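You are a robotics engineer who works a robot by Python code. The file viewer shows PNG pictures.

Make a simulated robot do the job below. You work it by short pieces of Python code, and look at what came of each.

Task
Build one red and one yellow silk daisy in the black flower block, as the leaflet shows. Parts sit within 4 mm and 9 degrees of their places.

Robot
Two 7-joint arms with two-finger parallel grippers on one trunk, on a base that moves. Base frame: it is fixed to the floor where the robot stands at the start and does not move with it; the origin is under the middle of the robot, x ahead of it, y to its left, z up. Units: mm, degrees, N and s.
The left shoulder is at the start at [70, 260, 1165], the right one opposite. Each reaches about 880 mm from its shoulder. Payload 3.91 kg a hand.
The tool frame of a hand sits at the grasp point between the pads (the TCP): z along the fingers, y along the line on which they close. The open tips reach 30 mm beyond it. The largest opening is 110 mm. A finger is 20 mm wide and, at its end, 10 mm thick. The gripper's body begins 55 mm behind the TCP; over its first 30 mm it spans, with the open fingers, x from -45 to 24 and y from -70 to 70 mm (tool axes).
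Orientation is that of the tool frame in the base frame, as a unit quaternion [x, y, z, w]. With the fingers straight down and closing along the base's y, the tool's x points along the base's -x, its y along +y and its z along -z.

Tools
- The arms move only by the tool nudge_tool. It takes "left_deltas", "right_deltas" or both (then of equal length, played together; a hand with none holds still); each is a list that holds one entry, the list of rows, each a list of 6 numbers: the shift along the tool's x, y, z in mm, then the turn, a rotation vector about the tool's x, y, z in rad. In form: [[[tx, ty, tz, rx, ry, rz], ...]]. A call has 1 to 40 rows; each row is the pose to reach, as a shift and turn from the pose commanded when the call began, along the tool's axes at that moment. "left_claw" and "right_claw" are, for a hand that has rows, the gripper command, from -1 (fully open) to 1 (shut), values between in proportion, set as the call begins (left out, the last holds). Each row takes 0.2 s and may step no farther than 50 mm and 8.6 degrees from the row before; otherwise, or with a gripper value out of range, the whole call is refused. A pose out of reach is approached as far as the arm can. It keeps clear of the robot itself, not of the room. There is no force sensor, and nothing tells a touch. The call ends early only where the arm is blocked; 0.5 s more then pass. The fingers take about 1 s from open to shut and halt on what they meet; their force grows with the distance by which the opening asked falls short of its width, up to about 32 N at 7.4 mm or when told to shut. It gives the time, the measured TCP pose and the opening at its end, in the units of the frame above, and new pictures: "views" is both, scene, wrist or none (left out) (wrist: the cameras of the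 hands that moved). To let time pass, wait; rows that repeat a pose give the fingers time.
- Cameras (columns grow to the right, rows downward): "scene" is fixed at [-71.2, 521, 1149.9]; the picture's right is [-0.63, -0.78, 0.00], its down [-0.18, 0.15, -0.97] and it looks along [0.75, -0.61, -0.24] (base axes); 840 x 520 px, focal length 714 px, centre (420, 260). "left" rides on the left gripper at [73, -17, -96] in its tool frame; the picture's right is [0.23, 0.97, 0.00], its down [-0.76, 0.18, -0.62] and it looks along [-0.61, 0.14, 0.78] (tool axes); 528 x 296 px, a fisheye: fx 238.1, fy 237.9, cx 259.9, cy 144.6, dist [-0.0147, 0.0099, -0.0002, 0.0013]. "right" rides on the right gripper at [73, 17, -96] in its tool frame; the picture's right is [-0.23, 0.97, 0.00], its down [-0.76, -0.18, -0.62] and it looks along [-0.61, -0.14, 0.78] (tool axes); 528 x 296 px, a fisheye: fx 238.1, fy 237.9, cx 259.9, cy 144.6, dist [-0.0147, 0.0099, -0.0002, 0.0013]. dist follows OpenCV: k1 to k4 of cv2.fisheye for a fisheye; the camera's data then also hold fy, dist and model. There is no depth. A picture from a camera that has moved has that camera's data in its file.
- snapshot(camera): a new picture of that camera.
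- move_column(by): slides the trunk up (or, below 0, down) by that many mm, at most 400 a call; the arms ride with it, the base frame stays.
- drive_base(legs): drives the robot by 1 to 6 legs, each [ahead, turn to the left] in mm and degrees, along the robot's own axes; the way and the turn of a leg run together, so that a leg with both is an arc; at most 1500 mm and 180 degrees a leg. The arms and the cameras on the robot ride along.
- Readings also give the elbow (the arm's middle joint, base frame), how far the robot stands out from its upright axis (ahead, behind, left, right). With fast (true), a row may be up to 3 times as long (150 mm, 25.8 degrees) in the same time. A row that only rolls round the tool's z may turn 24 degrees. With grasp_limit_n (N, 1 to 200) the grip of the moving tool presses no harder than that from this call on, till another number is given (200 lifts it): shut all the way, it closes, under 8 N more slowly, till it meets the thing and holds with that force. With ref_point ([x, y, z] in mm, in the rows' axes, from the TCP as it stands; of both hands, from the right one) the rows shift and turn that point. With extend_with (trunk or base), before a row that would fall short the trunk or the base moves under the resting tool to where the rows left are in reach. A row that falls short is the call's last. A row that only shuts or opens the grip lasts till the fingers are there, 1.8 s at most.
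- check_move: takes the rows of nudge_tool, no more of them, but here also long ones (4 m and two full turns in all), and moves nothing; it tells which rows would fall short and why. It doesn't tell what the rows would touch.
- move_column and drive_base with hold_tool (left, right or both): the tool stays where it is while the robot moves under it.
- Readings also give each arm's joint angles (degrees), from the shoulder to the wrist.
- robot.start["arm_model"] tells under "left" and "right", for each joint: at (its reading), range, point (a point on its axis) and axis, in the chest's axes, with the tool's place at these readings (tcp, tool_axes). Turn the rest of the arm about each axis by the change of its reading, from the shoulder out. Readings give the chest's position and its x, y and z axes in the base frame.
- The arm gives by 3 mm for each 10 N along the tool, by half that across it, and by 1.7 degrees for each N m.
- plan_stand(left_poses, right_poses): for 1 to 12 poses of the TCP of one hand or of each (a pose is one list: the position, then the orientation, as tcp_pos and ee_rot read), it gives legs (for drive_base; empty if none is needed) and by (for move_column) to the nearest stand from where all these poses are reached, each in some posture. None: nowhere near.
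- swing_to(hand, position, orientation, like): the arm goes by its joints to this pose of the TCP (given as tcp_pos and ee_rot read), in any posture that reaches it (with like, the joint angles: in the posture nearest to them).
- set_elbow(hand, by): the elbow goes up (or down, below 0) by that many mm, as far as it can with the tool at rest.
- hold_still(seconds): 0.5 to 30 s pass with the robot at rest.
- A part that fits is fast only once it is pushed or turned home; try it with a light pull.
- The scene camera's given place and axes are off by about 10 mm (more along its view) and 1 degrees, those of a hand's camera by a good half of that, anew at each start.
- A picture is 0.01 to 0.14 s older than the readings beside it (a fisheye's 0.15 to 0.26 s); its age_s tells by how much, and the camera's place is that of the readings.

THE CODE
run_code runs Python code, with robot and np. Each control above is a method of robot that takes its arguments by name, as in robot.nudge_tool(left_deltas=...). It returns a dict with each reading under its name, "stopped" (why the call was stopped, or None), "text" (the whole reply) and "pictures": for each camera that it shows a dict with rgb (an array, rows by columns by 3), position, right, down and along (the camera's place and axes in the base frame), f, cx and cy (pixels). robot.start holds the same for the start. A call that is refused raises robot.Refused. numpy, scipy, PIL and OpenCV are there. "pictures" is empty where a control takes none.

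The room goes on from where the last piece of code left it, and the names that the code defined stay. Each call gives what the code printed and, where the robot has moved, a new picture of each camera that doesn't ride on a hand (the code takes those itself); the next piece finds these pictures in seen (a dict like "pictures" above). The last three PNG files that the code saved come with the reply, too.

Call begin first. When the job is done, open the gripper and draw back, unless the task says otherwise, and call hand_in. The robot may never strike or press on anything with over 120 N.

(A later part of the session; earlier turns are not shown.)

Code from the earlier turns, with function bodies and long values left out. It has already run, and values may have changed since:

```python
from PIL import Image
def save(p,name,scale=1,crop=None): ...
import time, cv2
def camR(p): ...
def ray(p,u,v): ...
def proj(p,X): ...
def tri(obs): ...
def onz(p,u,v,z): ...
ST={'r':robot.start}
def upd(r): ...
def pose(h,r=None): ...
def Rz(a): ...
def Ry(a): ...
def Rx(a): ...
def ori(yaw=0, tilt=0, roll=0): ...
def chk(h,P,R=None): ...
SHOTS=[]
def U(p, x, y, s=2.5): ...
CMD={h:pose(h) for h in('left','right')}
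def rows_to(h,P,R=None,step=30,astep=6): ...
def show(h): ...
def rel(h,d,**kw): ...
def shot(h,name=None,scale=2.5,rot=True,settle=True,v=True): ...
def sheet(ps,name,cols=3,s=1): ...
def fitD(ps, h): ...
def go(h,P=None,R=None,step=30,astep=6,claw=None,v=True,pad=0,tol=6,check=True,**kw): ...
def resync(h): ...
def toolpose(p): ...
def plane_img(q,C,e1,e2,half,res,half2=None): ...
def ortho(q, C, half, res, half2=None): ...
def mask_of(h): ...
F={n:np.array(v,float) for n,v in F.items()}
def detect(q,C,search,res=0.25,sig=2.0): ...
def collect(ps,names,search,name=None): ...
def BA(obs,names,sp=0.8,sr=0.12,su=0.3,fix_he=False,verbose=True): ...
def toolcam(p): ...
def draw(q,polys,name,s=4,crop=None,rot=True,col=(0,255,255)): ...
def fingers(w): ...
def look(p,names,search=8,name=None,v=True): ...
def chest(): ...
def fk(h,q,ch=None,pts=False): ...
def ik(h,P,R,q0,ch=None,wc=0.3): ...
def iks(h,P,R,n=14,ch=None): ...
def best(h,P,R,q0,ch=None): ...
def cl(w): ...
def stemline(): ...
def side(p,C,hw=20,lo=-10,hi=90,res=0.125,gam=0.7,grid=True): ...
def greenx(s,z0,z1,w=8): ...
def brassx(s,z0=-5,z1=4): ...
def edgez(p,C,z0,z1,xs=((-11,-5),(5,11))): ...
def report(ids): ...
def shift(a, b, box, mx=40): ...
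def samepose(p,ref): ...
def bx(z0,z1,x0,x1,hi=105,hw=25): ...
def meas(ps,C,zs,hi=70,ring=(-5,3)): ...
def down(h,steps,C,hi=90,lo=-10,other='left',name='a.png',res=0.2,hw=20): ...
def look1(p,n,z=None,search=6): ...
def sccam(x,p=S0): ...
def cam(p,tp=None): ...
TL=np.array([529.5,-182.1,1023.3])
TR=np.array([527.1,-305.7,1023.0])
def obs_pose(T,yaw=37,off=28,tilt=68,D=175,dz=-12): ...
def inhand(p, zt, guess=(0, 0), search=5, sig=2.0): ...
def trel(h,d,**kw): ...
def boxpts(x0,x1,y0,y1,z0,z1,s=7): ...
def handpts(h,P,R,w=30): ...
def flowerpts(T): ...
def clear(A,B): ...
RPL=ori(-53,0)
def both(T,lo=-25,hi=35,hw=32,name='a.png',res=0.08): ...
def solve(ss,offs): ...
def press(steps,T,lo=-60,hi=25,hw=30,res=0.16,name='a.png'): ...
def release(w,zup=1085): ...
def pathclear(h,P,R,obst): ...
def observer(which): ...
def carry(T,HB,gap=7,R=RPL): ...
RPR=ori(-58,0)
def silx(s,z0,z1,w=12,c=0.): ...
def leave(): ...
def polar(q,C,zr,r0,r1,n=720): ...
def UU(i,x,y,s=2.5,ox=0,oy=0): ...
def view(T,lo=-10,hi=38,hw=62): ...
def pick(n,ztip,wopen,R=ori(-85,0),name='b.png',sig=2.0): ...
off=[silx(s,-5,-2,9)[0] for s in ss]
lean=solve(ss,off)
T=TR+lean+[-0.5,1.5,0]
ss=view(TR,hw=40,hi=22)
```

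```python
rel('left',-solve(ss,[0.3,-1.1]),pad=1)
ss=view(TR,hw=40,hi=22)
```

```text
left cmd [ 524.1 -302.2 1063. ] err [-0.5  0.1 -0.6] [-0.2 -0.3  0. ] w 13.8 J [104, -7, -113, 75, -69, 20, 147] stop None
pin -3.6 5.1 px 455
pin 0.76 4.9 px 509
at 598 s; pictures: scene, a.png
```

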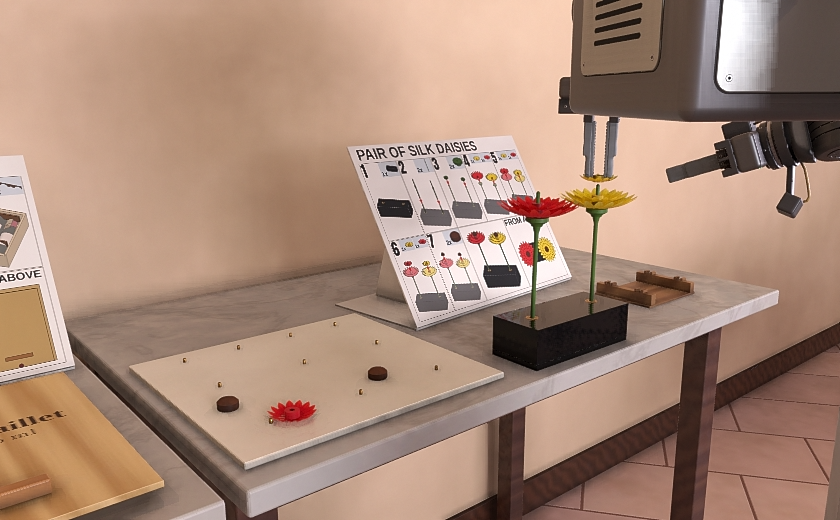

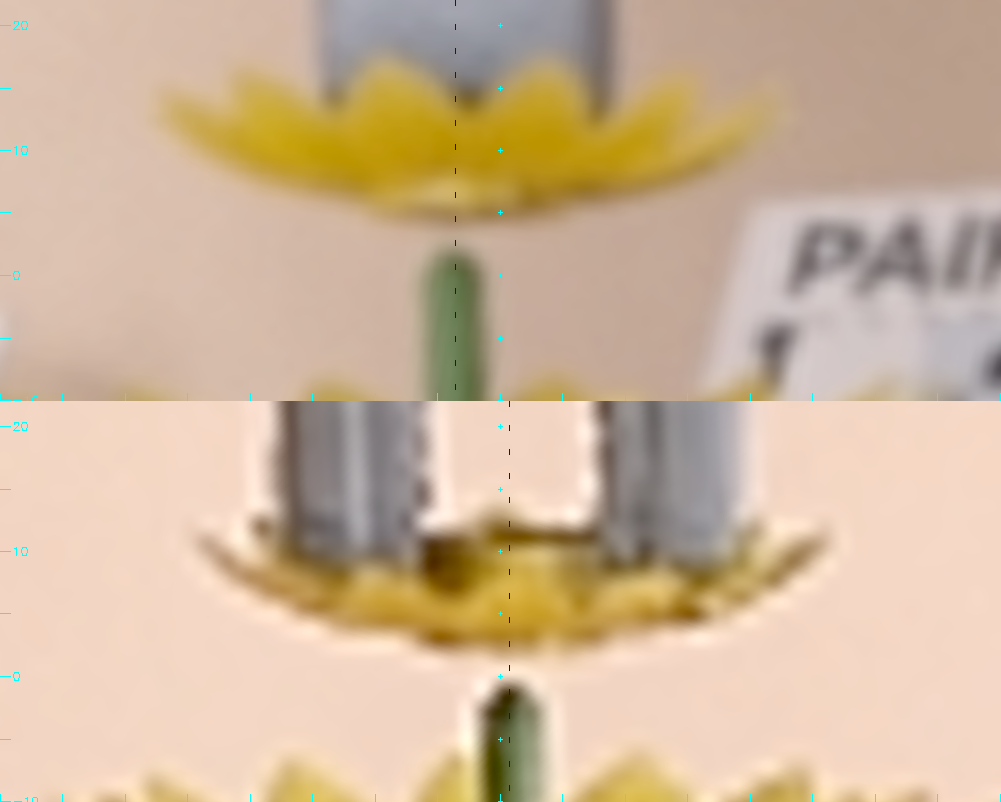

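```python
rel('left',-solve(ss,[0.7,0]),pad=1)
ps=press([4,3,4],TR,lo=-40,hi=20,hw=35,res=0.16)
```

```text
left cmd [ 523.7 -301.6 1063. ] err [-0.1 -0.6 -0.6] [-0.2 -0.3  0. ] w 13.8 J [104, -7, -113, 76, -69, 20, 147] stop None
left cmd [ 523.7 -301.6 1059. ] err [-0.6 -3.2  1. ] [-0.2 -0.3  0. ] w 13.8 J [104, -7, -113, 75, -69, 19, 147] stop None
left cmd [ 523.7 -301.6 1056. ] err [-0.3 -1.4  0.5] [-0.2 -0.3  0. ] w 13.8 J [104, -7, -113, 76, -69, 19, 147] stop None
left cmd [ 523.7 -301.6 1052. ] err [ 0.1 -1.2 -0.2] [-0.2 -0.3  0. ] w 13.8 J [103, -7, -113, 75, -69, 18, 147] stop None
at 602 s; pictures: scene, a.png
```

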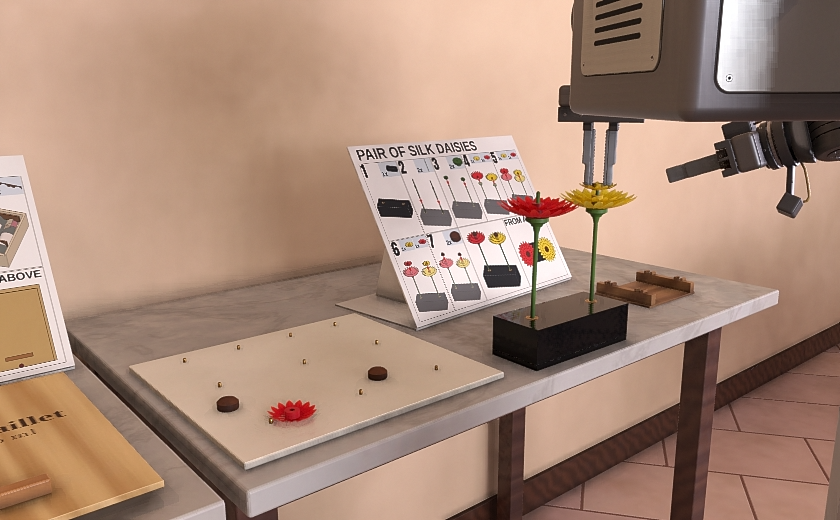

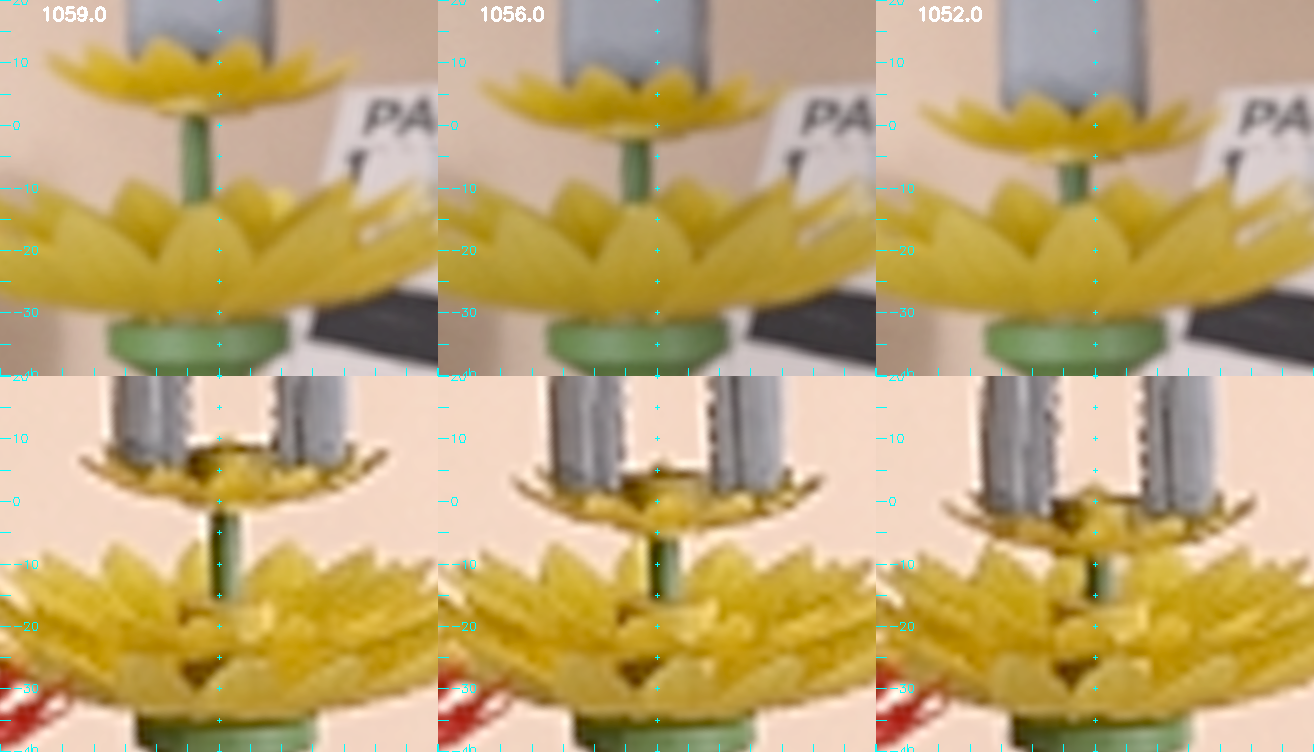

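```python
rel('left',solve(ss,[4.2,-1.2])+[0,0,-3],step=1.5)
ps=press([0,4.5,3,-3.3],TR,lo=-45,hi=15,hw=35,res=0.18,name='b.png')
go('left',claw=cl(20),pad=5)
s1=both(TR,lo=-55,hi=10,hw=45,res=0.16)
go('left',np.r_[CMD['left'][0][:2],1085],step=6)
ss=both(TR,lo=-55,hi=10,hw=45,res=0.16)
Image.fromarray(np.vstack([np.hstack([s['im'] for s in s1]),np.hstack([s['im'] for s in ss])])).save('a.png')
for s in s1+ss: print(silx(s,-54,-50,9))
```

```text
left cmd [ 527.1 -304.3 1049. ] err [-0.9 -0.  -1.1] [-0.2 -0.3  0. ] w 13.8 J [103, -7, -114, 74, -69, 19, 146] stop None
left cmd [ 527.1 -304.3 1049. ] err [-0.8 -0.1 -1.3] [-0.2 -0.3  0. ] w 13.8 J [103, -7, -114, 74, -69, 19, 146] stop None
left cmd [ 527.1 -304.3 1044.5] err [-0.5 -0.9  0.7] [0.1 0.1 0.1] w 13.8 J [102, -7, -114, 74, -69, 19, 146] stop None
left cmd [ 527.1 -304.3 1041.5] err [-0.1 -1.1  3.3] [0.1 0.1 0.1] w 13.8 J [102, -7, -114, 73, -69, 19, 146] stop None
left cmd [ 527.1 -304.3 1044.8] err [-0.  -0.6 -1.2] [0.2 0.  0.1] w 13.8 J [102, -7, -114, 73, -69, 19, 146] stop None
left cmd [ 527.1 -304.3 1044.8] err [-0.2 -0.  -0.1] [0.2 0.  0.1] w 20.1 J [102, -7, -114, 73, -69, 19, 146] stop None
left cmd [ 527.1 -304.3 1085. ] err [-0.7 -0.7  1.1] [0.2 0.  0.1] w 20.0 J [107, -7, -113, 74, -70, 23, 146] stop None
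(-1.88, 5.9)
(1.56, 7.0)
(-3.08, 6.1)
(1.48, 6.9)
at 613 s; pictures: scene, b.png, a.png
```

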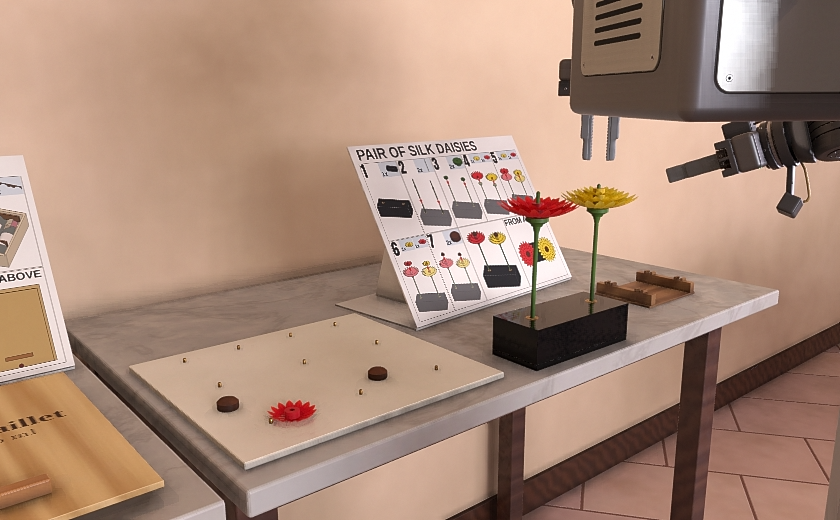

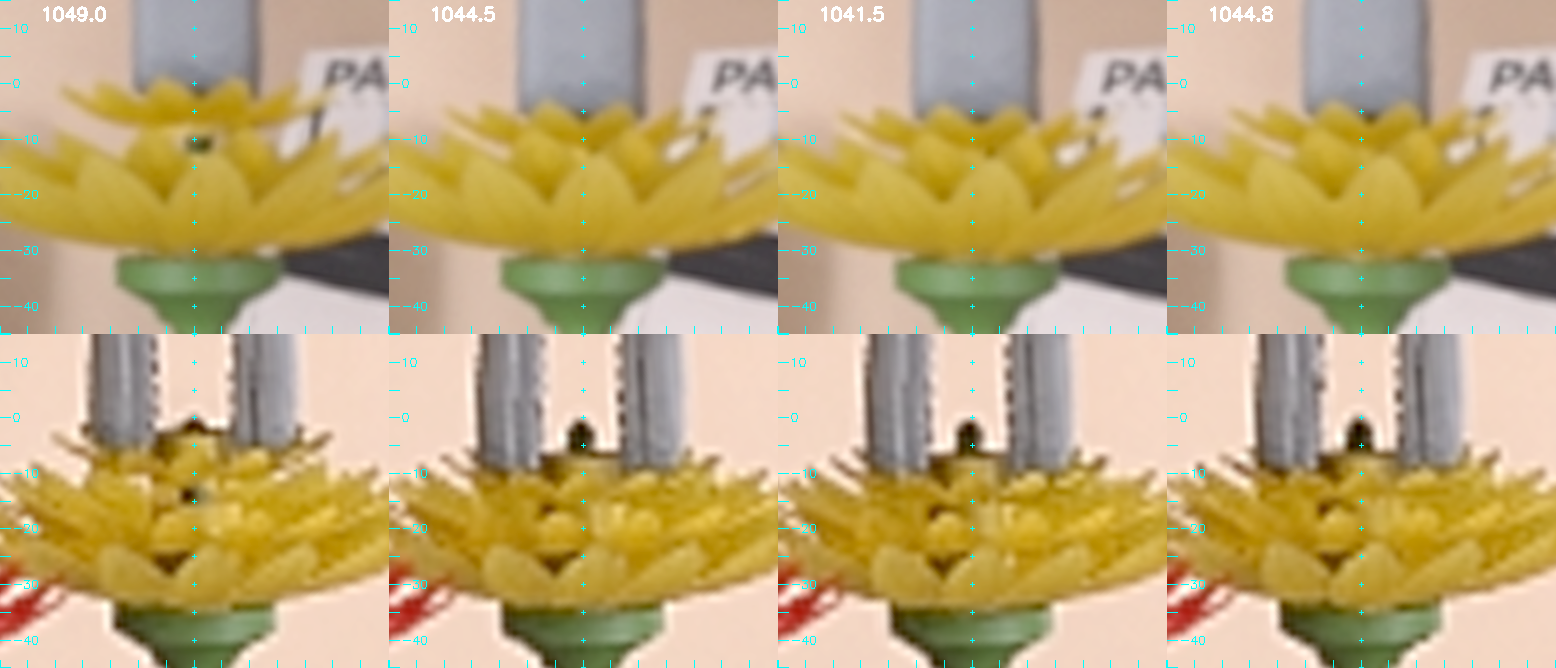

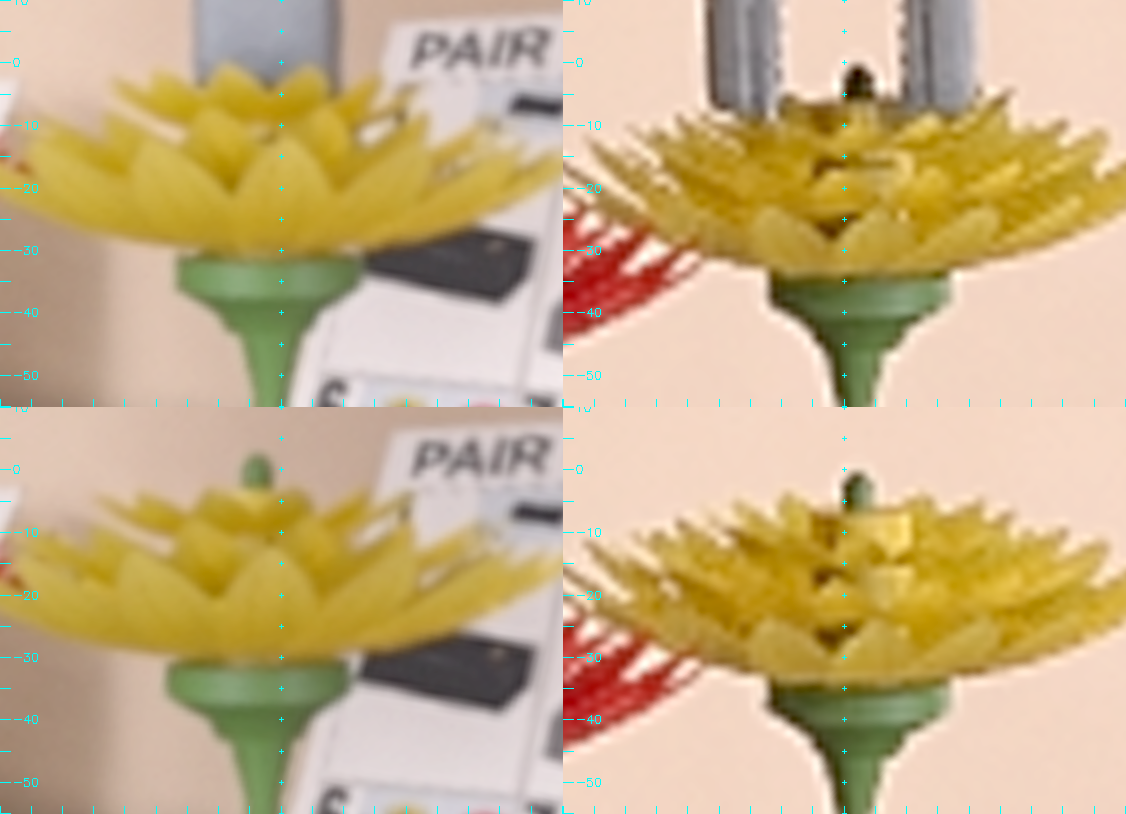

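```python
def carry(T,HB,gap=7,R=RPL):
    go('left',[640,50,1010],ori(-70,0),v=False,tol=9)
    go('left',[620,-60,1100],ori(-60,0),v=False,tol=9)
    if T[1]<-250: go('left',[590,-220,1100],R,v=False,tol=9)
    go('left',np.r_[(T-R@HB)[:2],1092],R,step=20,v=False,tol=8)
    go('left',T+[0,0,gap]-R@HB,R,step=8)
def leave():
    if CMD['left'][0][1]<-250: go('left',[590,-220,1100],v=False,tol=9)
    go('left',[620,-60,1100],ori(-60,0),v=False,tol=9)
    go('left',[640,50,1010],ori(-70,0),v=False,tol=9)
leave()
observer('L')
ss=both(TL,lo=-55,hi=10,hw=60,res=0.16,name='c.png')
off=[silx(s,-5,-2,9)[0] for s in ss]; print(off); lean=solve(ss,off)
X=pick('rS',814.2,22,R=ori(-62.2,0))
rel('left',[10,-10,60],step=20)
carry(TL+lean+[0,1.8,0],np.array([0,0,36]),R=RPL,gap=6)
ss=view(TL,hw=40,hi=30)
```

```text
right cmd [ 417.8 -223.1 1038.6] err [-3.4 -2.2 -0.4] [-0.1 -0.1 -0.1] w 0.0 J [79, 37, -115, 118, 1, 6, 64] stop None
[-0.48, 2.24]
hover [ 2.8  0.  45. ] -1.8
low [-2.  -0.5 34. ] -1.1
left cmd [559.7 164.8 844.2] err [-0.3  0.8  1.6] [-0.2 -0.  -0.2] w 22.3 J [78, 62, -122, 120, -53, -26, 111] stop None
down [ 0.6     0.7    26.1243] 0.7
left cmd [559.7 164.8 844.2] err [-0.9 -0.9  1. ] [-0.2 -0.  -0.2] w 13.8 J [78, 62, -122, 120, -53, -26, 111] stop None
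shut [ 1.3    -2.7    26.1243]
left cmd [559.7 164.8 884.2] err [ 0.3 -0.9  0. ] [-0.2 -0.  -0.2] w 13.8 J [83, 65, -121, 126, -60, -23, 115] stop None
left cmd [569.7 154.8 944.2] err [-0.5 -1.4  0. ] [-0.2 -0.  -0.2] w 13.8 J [93, 65, -119, 131, -69, -16, 122] stop None
left cmd [ 527.4 -181.3 1065.3] err [ 1.3 -1.3 -1.3] [0.1 0.1 0.1] w 13.8 J [107, 11, -111, 106, -69, 12, 162] stop None
pin -0.8 5.1 px 490
pin 2.2 4.9 px 528
at 641 s; pictures: scene, c.png, b.png, a.png
```

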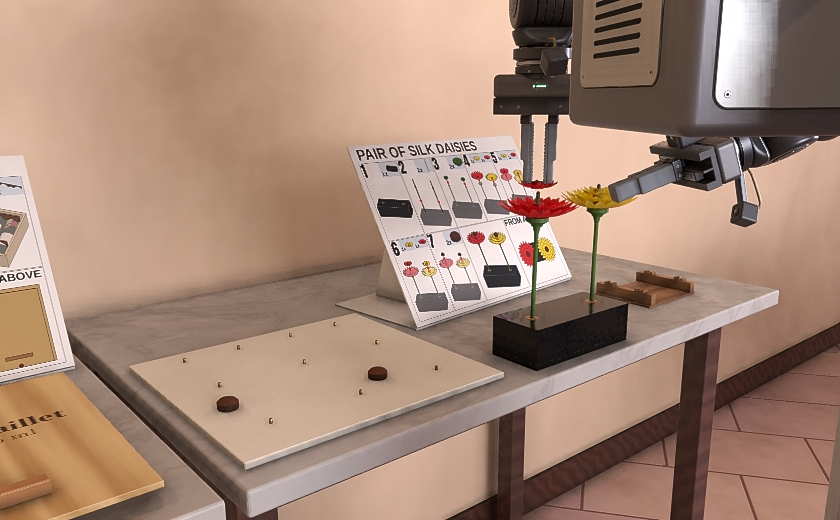

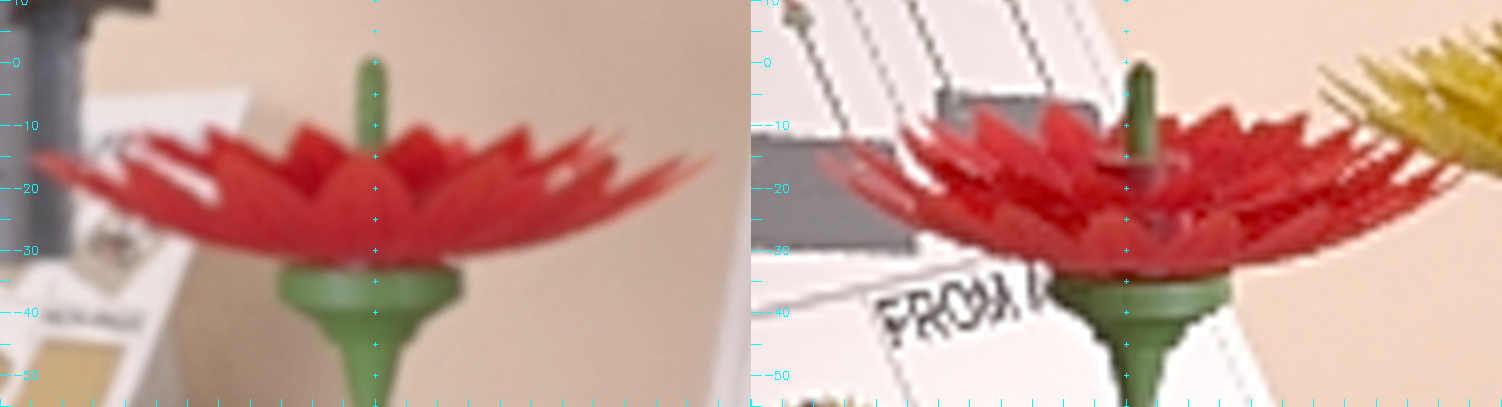

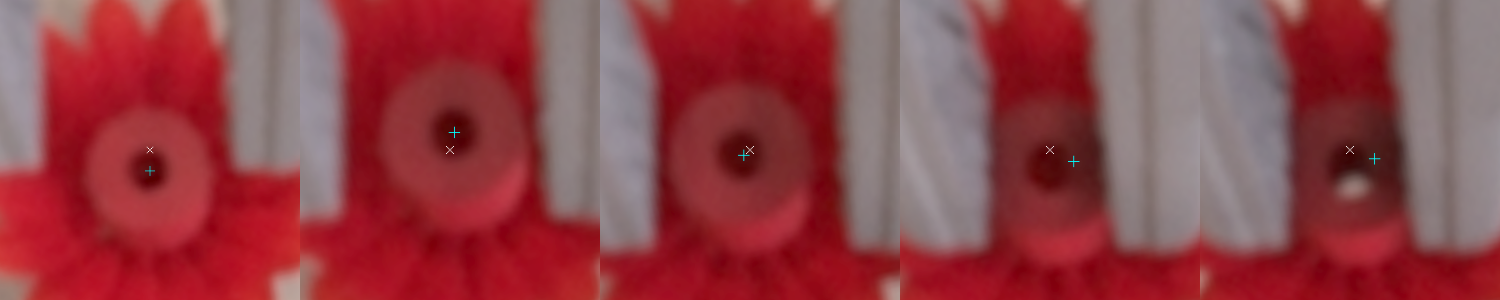

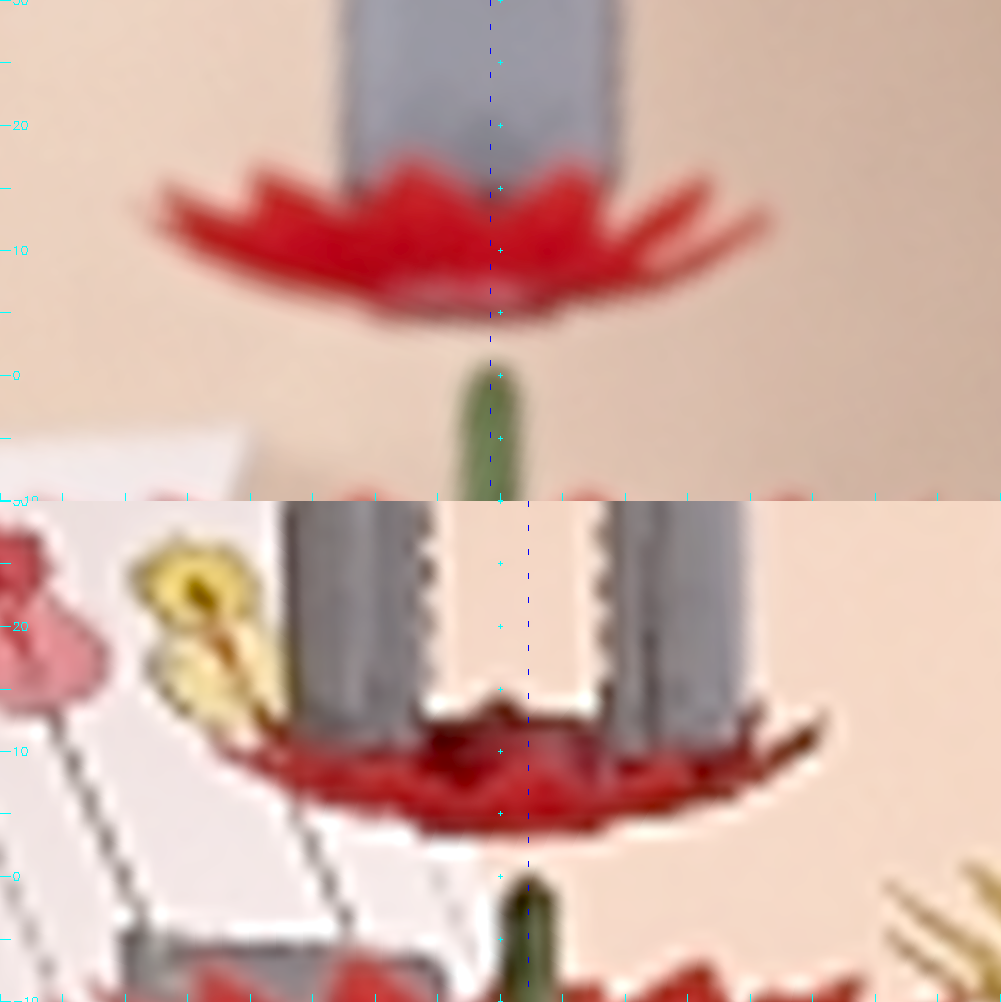

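```python
rel('left',-solve(ss,[-2.1,-1.2]),pad=1)
ss=view(TL,hw=40,hi=22)
```

```text
left cmd [ 527.8 -183.6 1065.3] err [-0.1 -1.  -0.5] [0.1 0.1 0.1] w 13.8 J [107, 11, -111, 105, -69, 12, 162] stop None
pin -0.52 5.2 px 493
pin 2.2 4.9 px 528
at 642 s; pictures: scene, a.png
```

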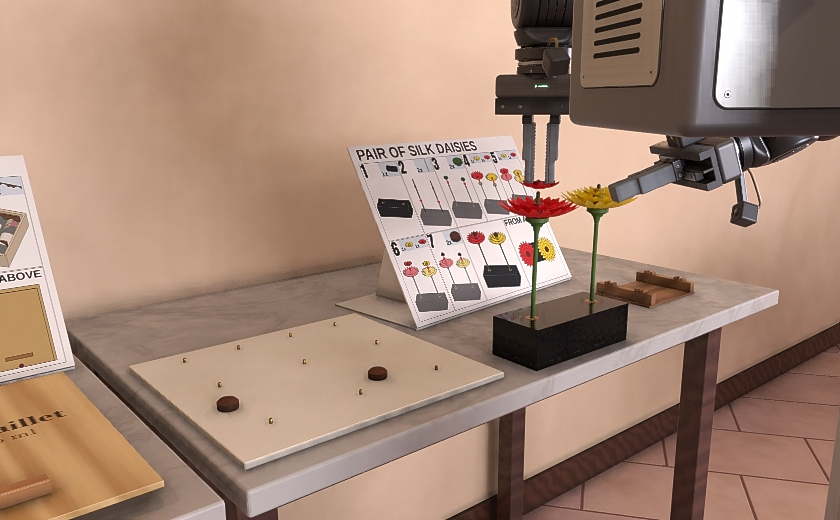

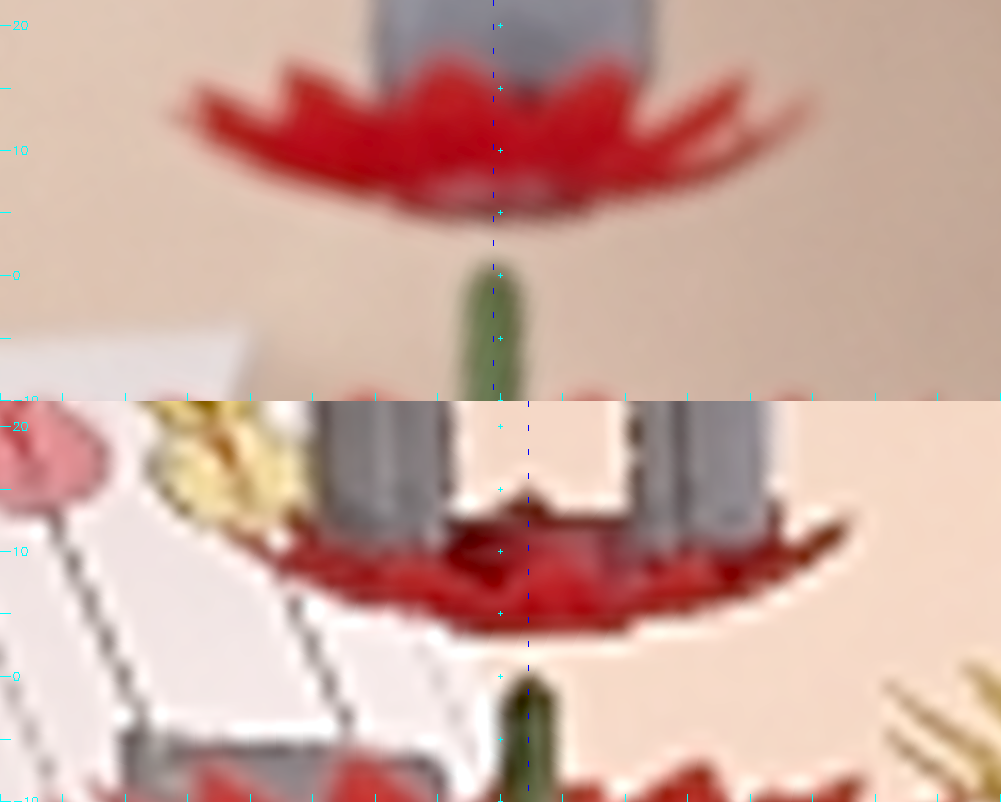

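```python
rel('left',-solve(ss,[0.1,1.0]),pad=1)
ps=press([2,3,3,4],TL,lo=-40,hi=20,hw=32,res=0.17)
```

```text
left cmd [ 528.5 -182.9 1065.3] err [-0.5 -1.4 -1. ] [0.1 0.1 0.1] w 13.8 J [107, 11, -111, 105, -69, 12, 162] stop None
left cmd [ 528.5 -182.9 1063.3] err [ 0.9 -1.9 -0.8] [0.1 0.1 0.1] w 13.8 J [107, 11, -111, 105, -69, 12, 162] stop None
left cmd [ 528.5 -182.9 1060.3] err [ 1.  -2.  -0.6] [0.1 0.1 0.1] w 13.8 J [107, 11, -111, 105, -69, 12, 162] stop None
left cmd [ 528.5 -182.9 1057.3] err [-0.6 -2.2 -0.4] [0.1 0.1 0.1] w 13.8 J [106, 11, -111, 105, -69, 11, 162] stop None
left cmd [ 528.5 -182.9 1053.3] err [-0.2 -0.6 -0.4] [0.1 0.1 0.1] w 13.8 J [106, 11, -111, 105, -69, 11, 162] stop None
at 648 s; pictures: scene, a.png
```

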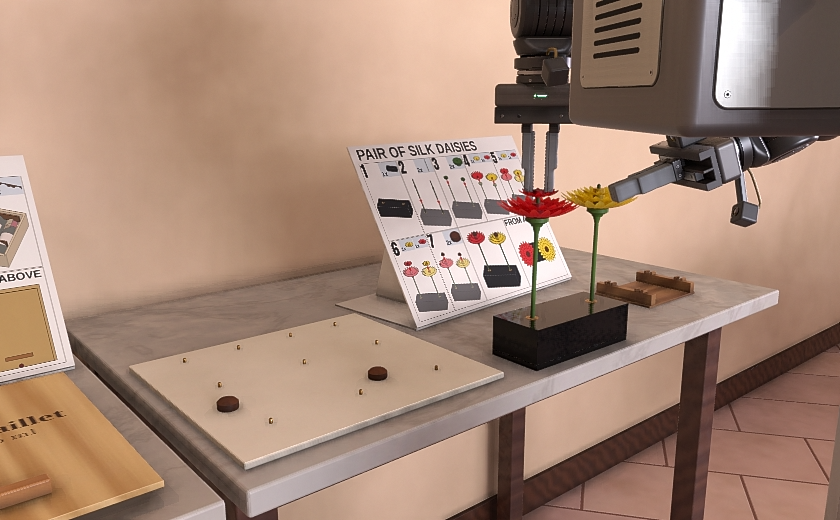

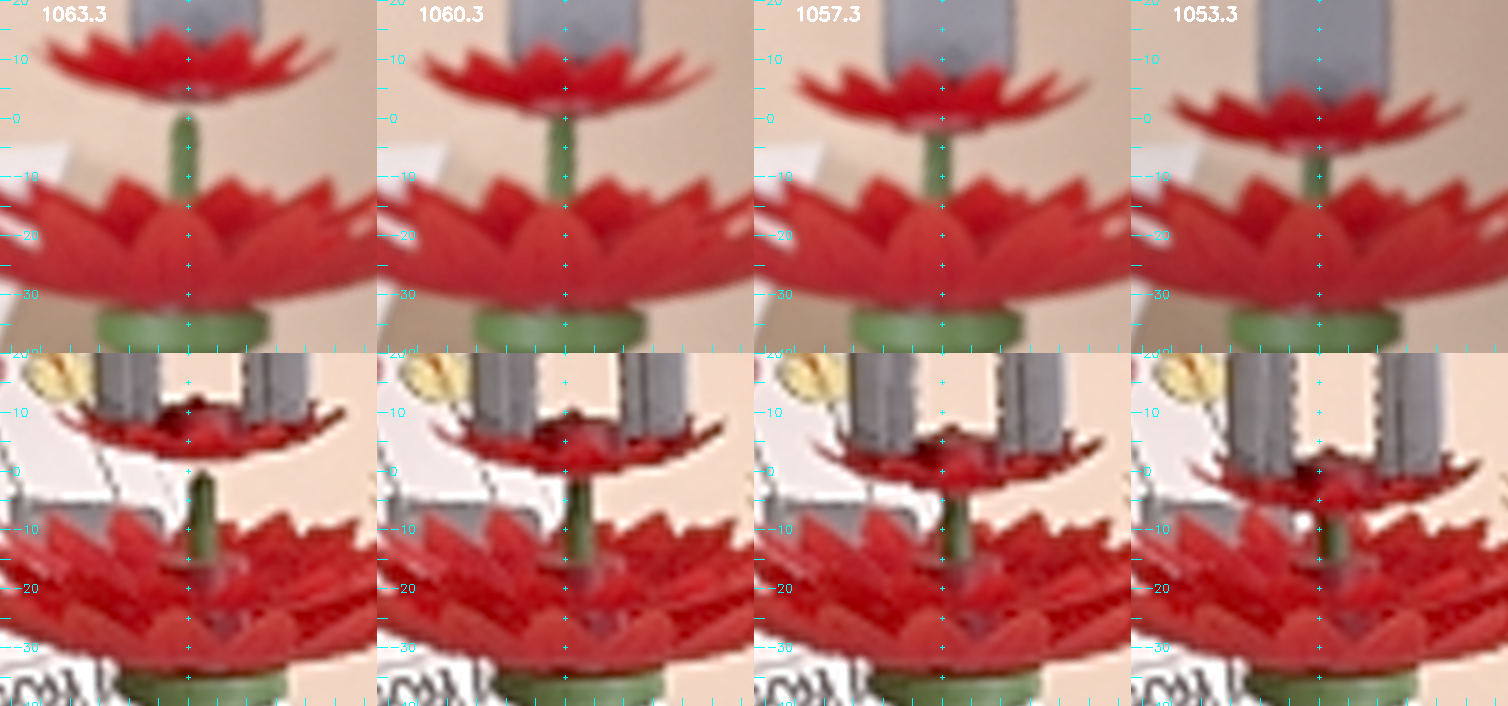

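```python
rel('left',solve(ss,[0,-2.7])+[0,0,-3.5],step=1.5)
ps=press([0,4.8,3,-3.5],TL,lo=-45,hi=15,hw=35,res=0.18,name='b.png')
go('left',claw=cl(20),pad=5)
go('left',np.r_[CMD['left'][0][:2],1085],step=6)
ss=both(TL,lo=-55,hi=10,hw=60,res=0.16,name='c.png')
off=[silx(s,-4,-2,7)[0] for s in ss]; print(off); lean=solve(ss,off)
leave()
go('left',[598,40,930],ori(-85,0),claw=-1); k1=shot('left')
go('left',[632,195,930],ori(-70,0)); k2=shot('left')
Image.fromarray(np.hstack([ortho(cam(k1),F['c1'],25,0.1),ortho(cam(k2),F['c2'],25,0.1),cv2.resize(side(SHOTS[126],[F['c2'][0],F['c2'][1],808],hw=25,lo=-20,hi=30,res=0.1)['im'],(501,501))])).save('a.png')
```

```text
left cmd [ 530.7 -181.3 1049.8] err [ 0.2 -1.4 -0.7] [0.1 0.1 0.1] w 13.8 J [106, 11, -111, 104, -69, 10, 161] stop None
left cmd [ 530.7 -181.3 1049.8] err [ 0.3 -1.4 -0.7] [0.1 0.1 0.1] w 13.8 J [106, 11, -111, 104, -69, 10, 161] stop None
left cmd [ 530.7 -181.3 1045. ] err [-0.4 -2.4 -0.1] [0.1 0.1 0.1] w 13.8 J [105, 11, -112, 104, -68, 10, 161] stop None
left cmd [ 530.7 -181.3 1042. ] err [-0.8 -0.9  2.8] [0.  0.  0.1] w 13.8 J [105, 11, -112, 104, -68, 10, 161] stop None
left cmd [ 530.7 -181.3 1045.5] err [-0.4 -1.6  0.6] [0.1 0.1 0.1] w 13.8 J [105, 11, -112, 104, -68, 10, 161] stop None
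left cmd [ 530.7 -181.3 1045.5] err [-0.3 -1.8  0.6] [0.1 0.1 0.1] w 19.9 J [105, 11, -112, 104, -68, 10, 161] stop None
left cmd [ 530.7 -181.3 1085. ] err [-0.1 -1.6 -0.1] [0.1 0.1 0.1] w 19.7 J [109, 12, -110, 105, -70, 14, 162] stop None
[-1.04, 0.56]
left cmd [598.  40. 930.] err [ 0.1 -4.4 -2. ] [0.2 0.  0.3] w 110.0 J [96, 43, -124, 118, -62, -10, 108] stop None
shot 338 left
left cmd [632. 195. 930.] err [ 0.  -3.  -0.9] [ 0.1  0.1 -0. ] w 110.0 J [99, 70, -126, 118, -64, -10, 97] stop None
shot 339 left
at 665 s; pictures: scene, b.png, c.png, a.png
```

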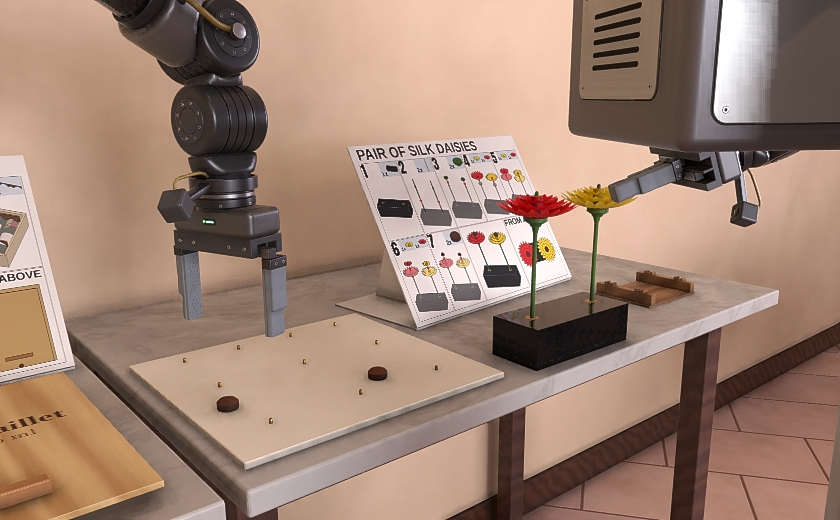

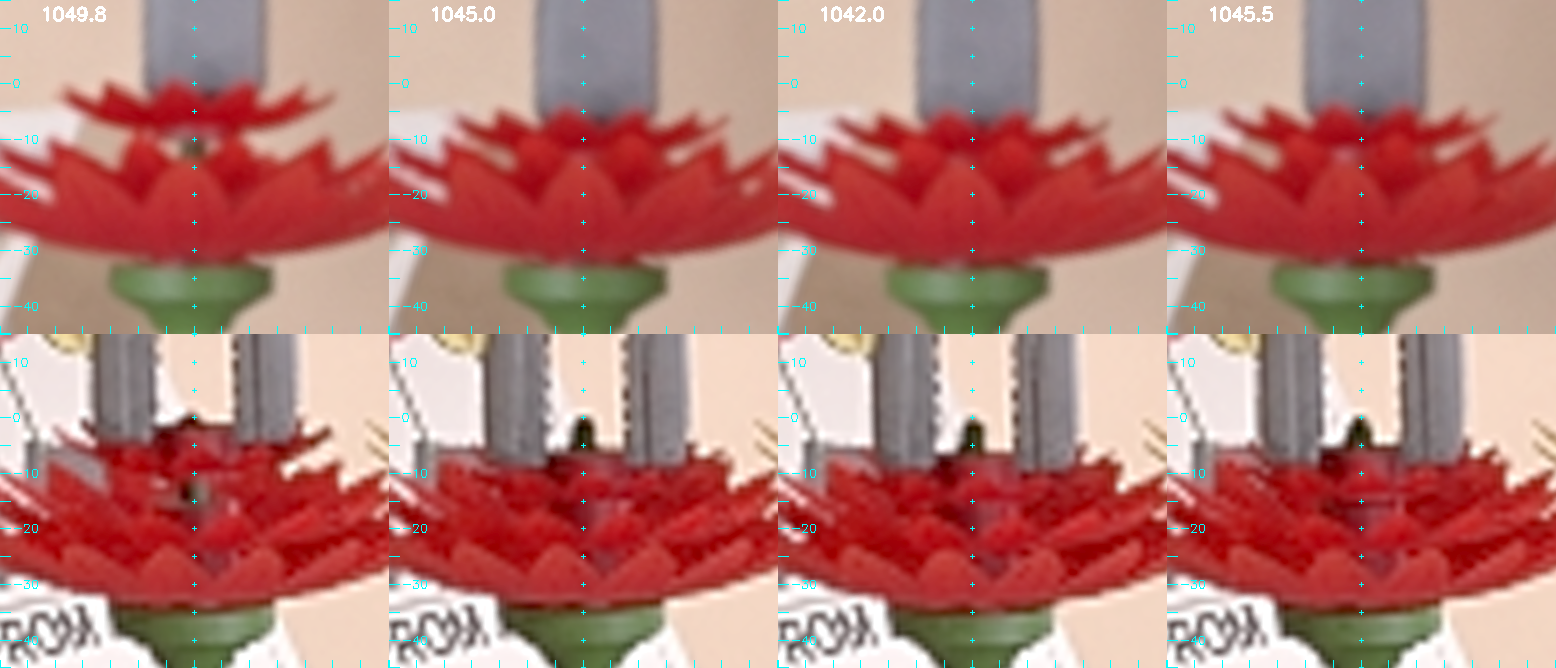

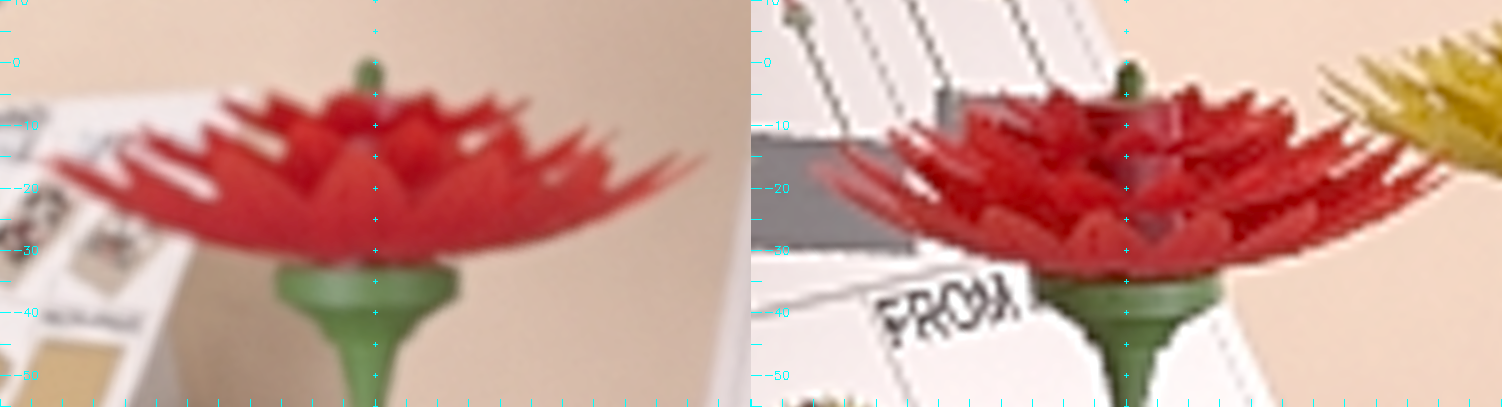

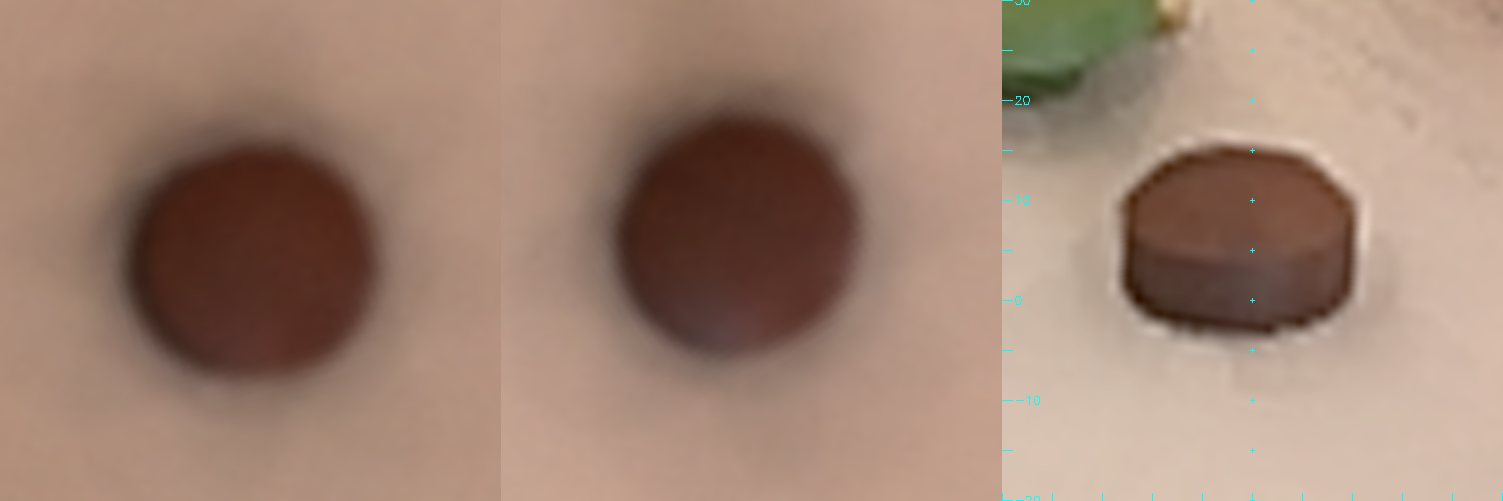

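```python
F['c1']=np.array([588.8,27.9,814.]);F['c2']=np.array([627.5,205.3,814.])
def capin(p,zt):
    q=toolcam(p); res=0.1; half=22
    im=plane_img(q,[0,0,zt],[0,-1,0],[1,0,0],half,res); a=im.astype(float)
    m=((a[...,0]>1.45*a[...,1])&(a[...,1]<75)).astype(np.uint8); m=cv2.morphologyEx(m,cv2.MORPH_OPEN,np.ones((15,15)))
    n,lab,st,ce=cv2.connectedComponentsWithStats(m); i=1+st[1:,4].argmax(); x,y,w,h=st[i,:4]
    c=half/res; X=np.array([(y+h/2-c)*res,-(x+w/2-c)*res,zt])
    im=(255*(im/255.)**0.7).astype(np.uint8); cv2.rectangle(im,(int(x),int(y)),(int(x+w),int(y+h)),(0,255,255),1)
    return X,im
def pickcap(n,R,ztip=812):
    C=F[n]; zt=ztip+30-C[2]
    go('left',[C[0],C[1],930],R,claw=cl(34),v=False,tol=8)
    go('left',C+[0,0,45],R,step=20,v=False,tol=8)
    p=shot('left',v=False); X,i0=capin(p,45); print('hover',X,round(toolpose(p)[0][2]-CMD['left'][0][2],1))
    assert np.abs(X[:2]).max()<5.5
    trel('left',[X[0]*0.7,X[1]*0.7,45-zt],step=4)
    p=shot('left',v=False); X,i1=capin(p,zt); print('down',X,round(toolpose(p)[0][2]-CMD['left'][0][2],1))
    assert np.abs(X[:2]).max()<4
    if np.abs(X[:2]).max()>0.8: trel('left',[X[0]*0.8,X[1]*0.8,0],pad=1,v=False)
    go('left',claw=1,pad=5)
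    rel('left',[0,0,40],step=6)
    p=shot('left',v=False); X,i2=capin(p,zt); print('lifted',X)
    Image.fromarray(np.hstack([i0,i1,i2])).save('b.png')
    assert ST['r']['left_grip_width']>18
    return X
X=pickcap('c1',ori(-85,0))
rel('left',[20,10,60],step=20)
carry(TL+lean+[0,1.5,0],np.array([X[0],0,33]),R=RPL,gap=6)
ss=both(TL,lo=-15,hi=25,hw=30,res=0.08)
```

```text
hover [ 1.5  1.9 45. ] -1.4
left cmd [590.   29.1 842. ] err [-1.1 -1.1 -0.5] [0.2 0.2 0.1] w 34.5 J [82, 40, -121, 108, -57, -17, 102] stop None
down [ 0.05  1.2  28.  ] -3.3
left cmd [591.   29.2 842. ] err [-1.6 -1.5 -0.7] [0.2 0.1 0.1] w 22.6 J [82, 40, -121, 108, -57, -17, 101] stop None
left cmd [591.   29.2 882. ] err [-2.7 -1.4 -0.4] [0.2 0.2 0.1] w 22.6 J [86, 42, -120, 113, -61, -15, 105] stop None
lifted [ 0.35  0.75 28.  ]
left cmd [611.   39.2 942. ] err [-2.1 -1.1 -1.4] [ 0.   0.  -0.1] w 22.6 J [93, 46, -117, 116, -66, -9, 105] stop None
left cmd [ 528.6 -180.4 1062.3] err [-0.8 -2.4  0.6] [ 0.2  0.1 -0.3] w 22.6 J [107, 11, -111, 105, -69, 12, 162] stop None
at 683 s; pictures: scene, b.png, a.png
```

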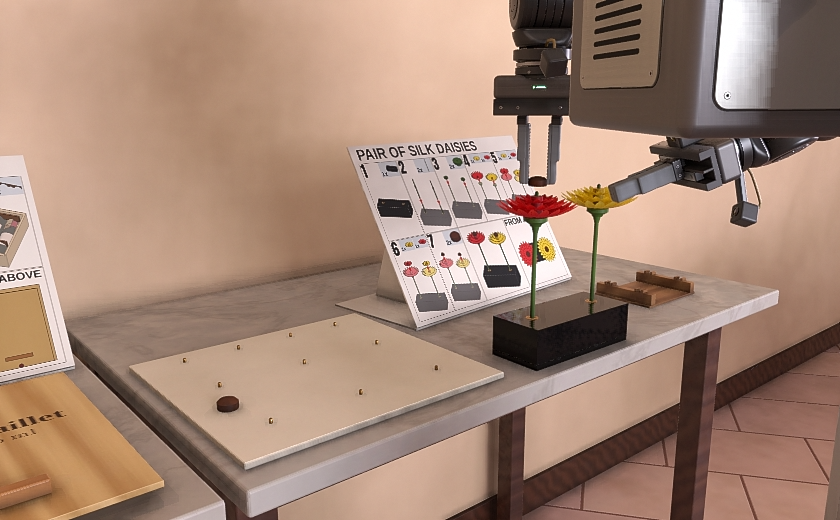

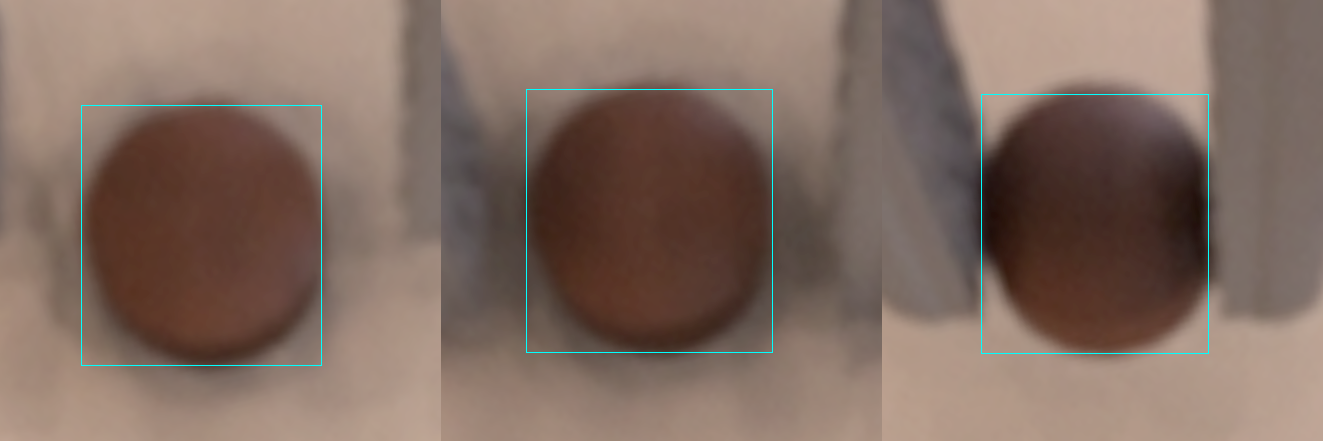

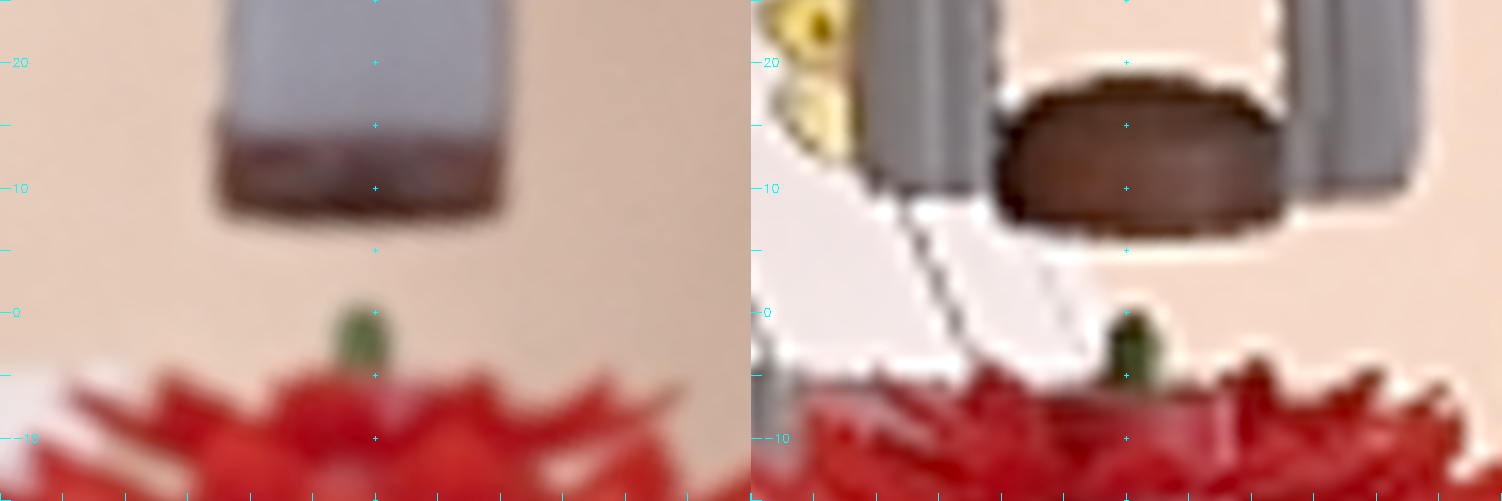

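```python
rel('left',-solve(ss,[0,0.65])+[0,0,-5],step=2.5,pad=1)
ss=both(TL,lo=-15,hi=25,hw=30,res=0.08)
```

```text
left cmd [ 529.1 -180.  1057.3] err [-1.8 -2.1 -0.6] [ 0.3  0.  -0.4] w 22.6 J [106, 11, -111, 105, -69, 11, 162] stop None
at 685 s; pictures: scene, a.png
```

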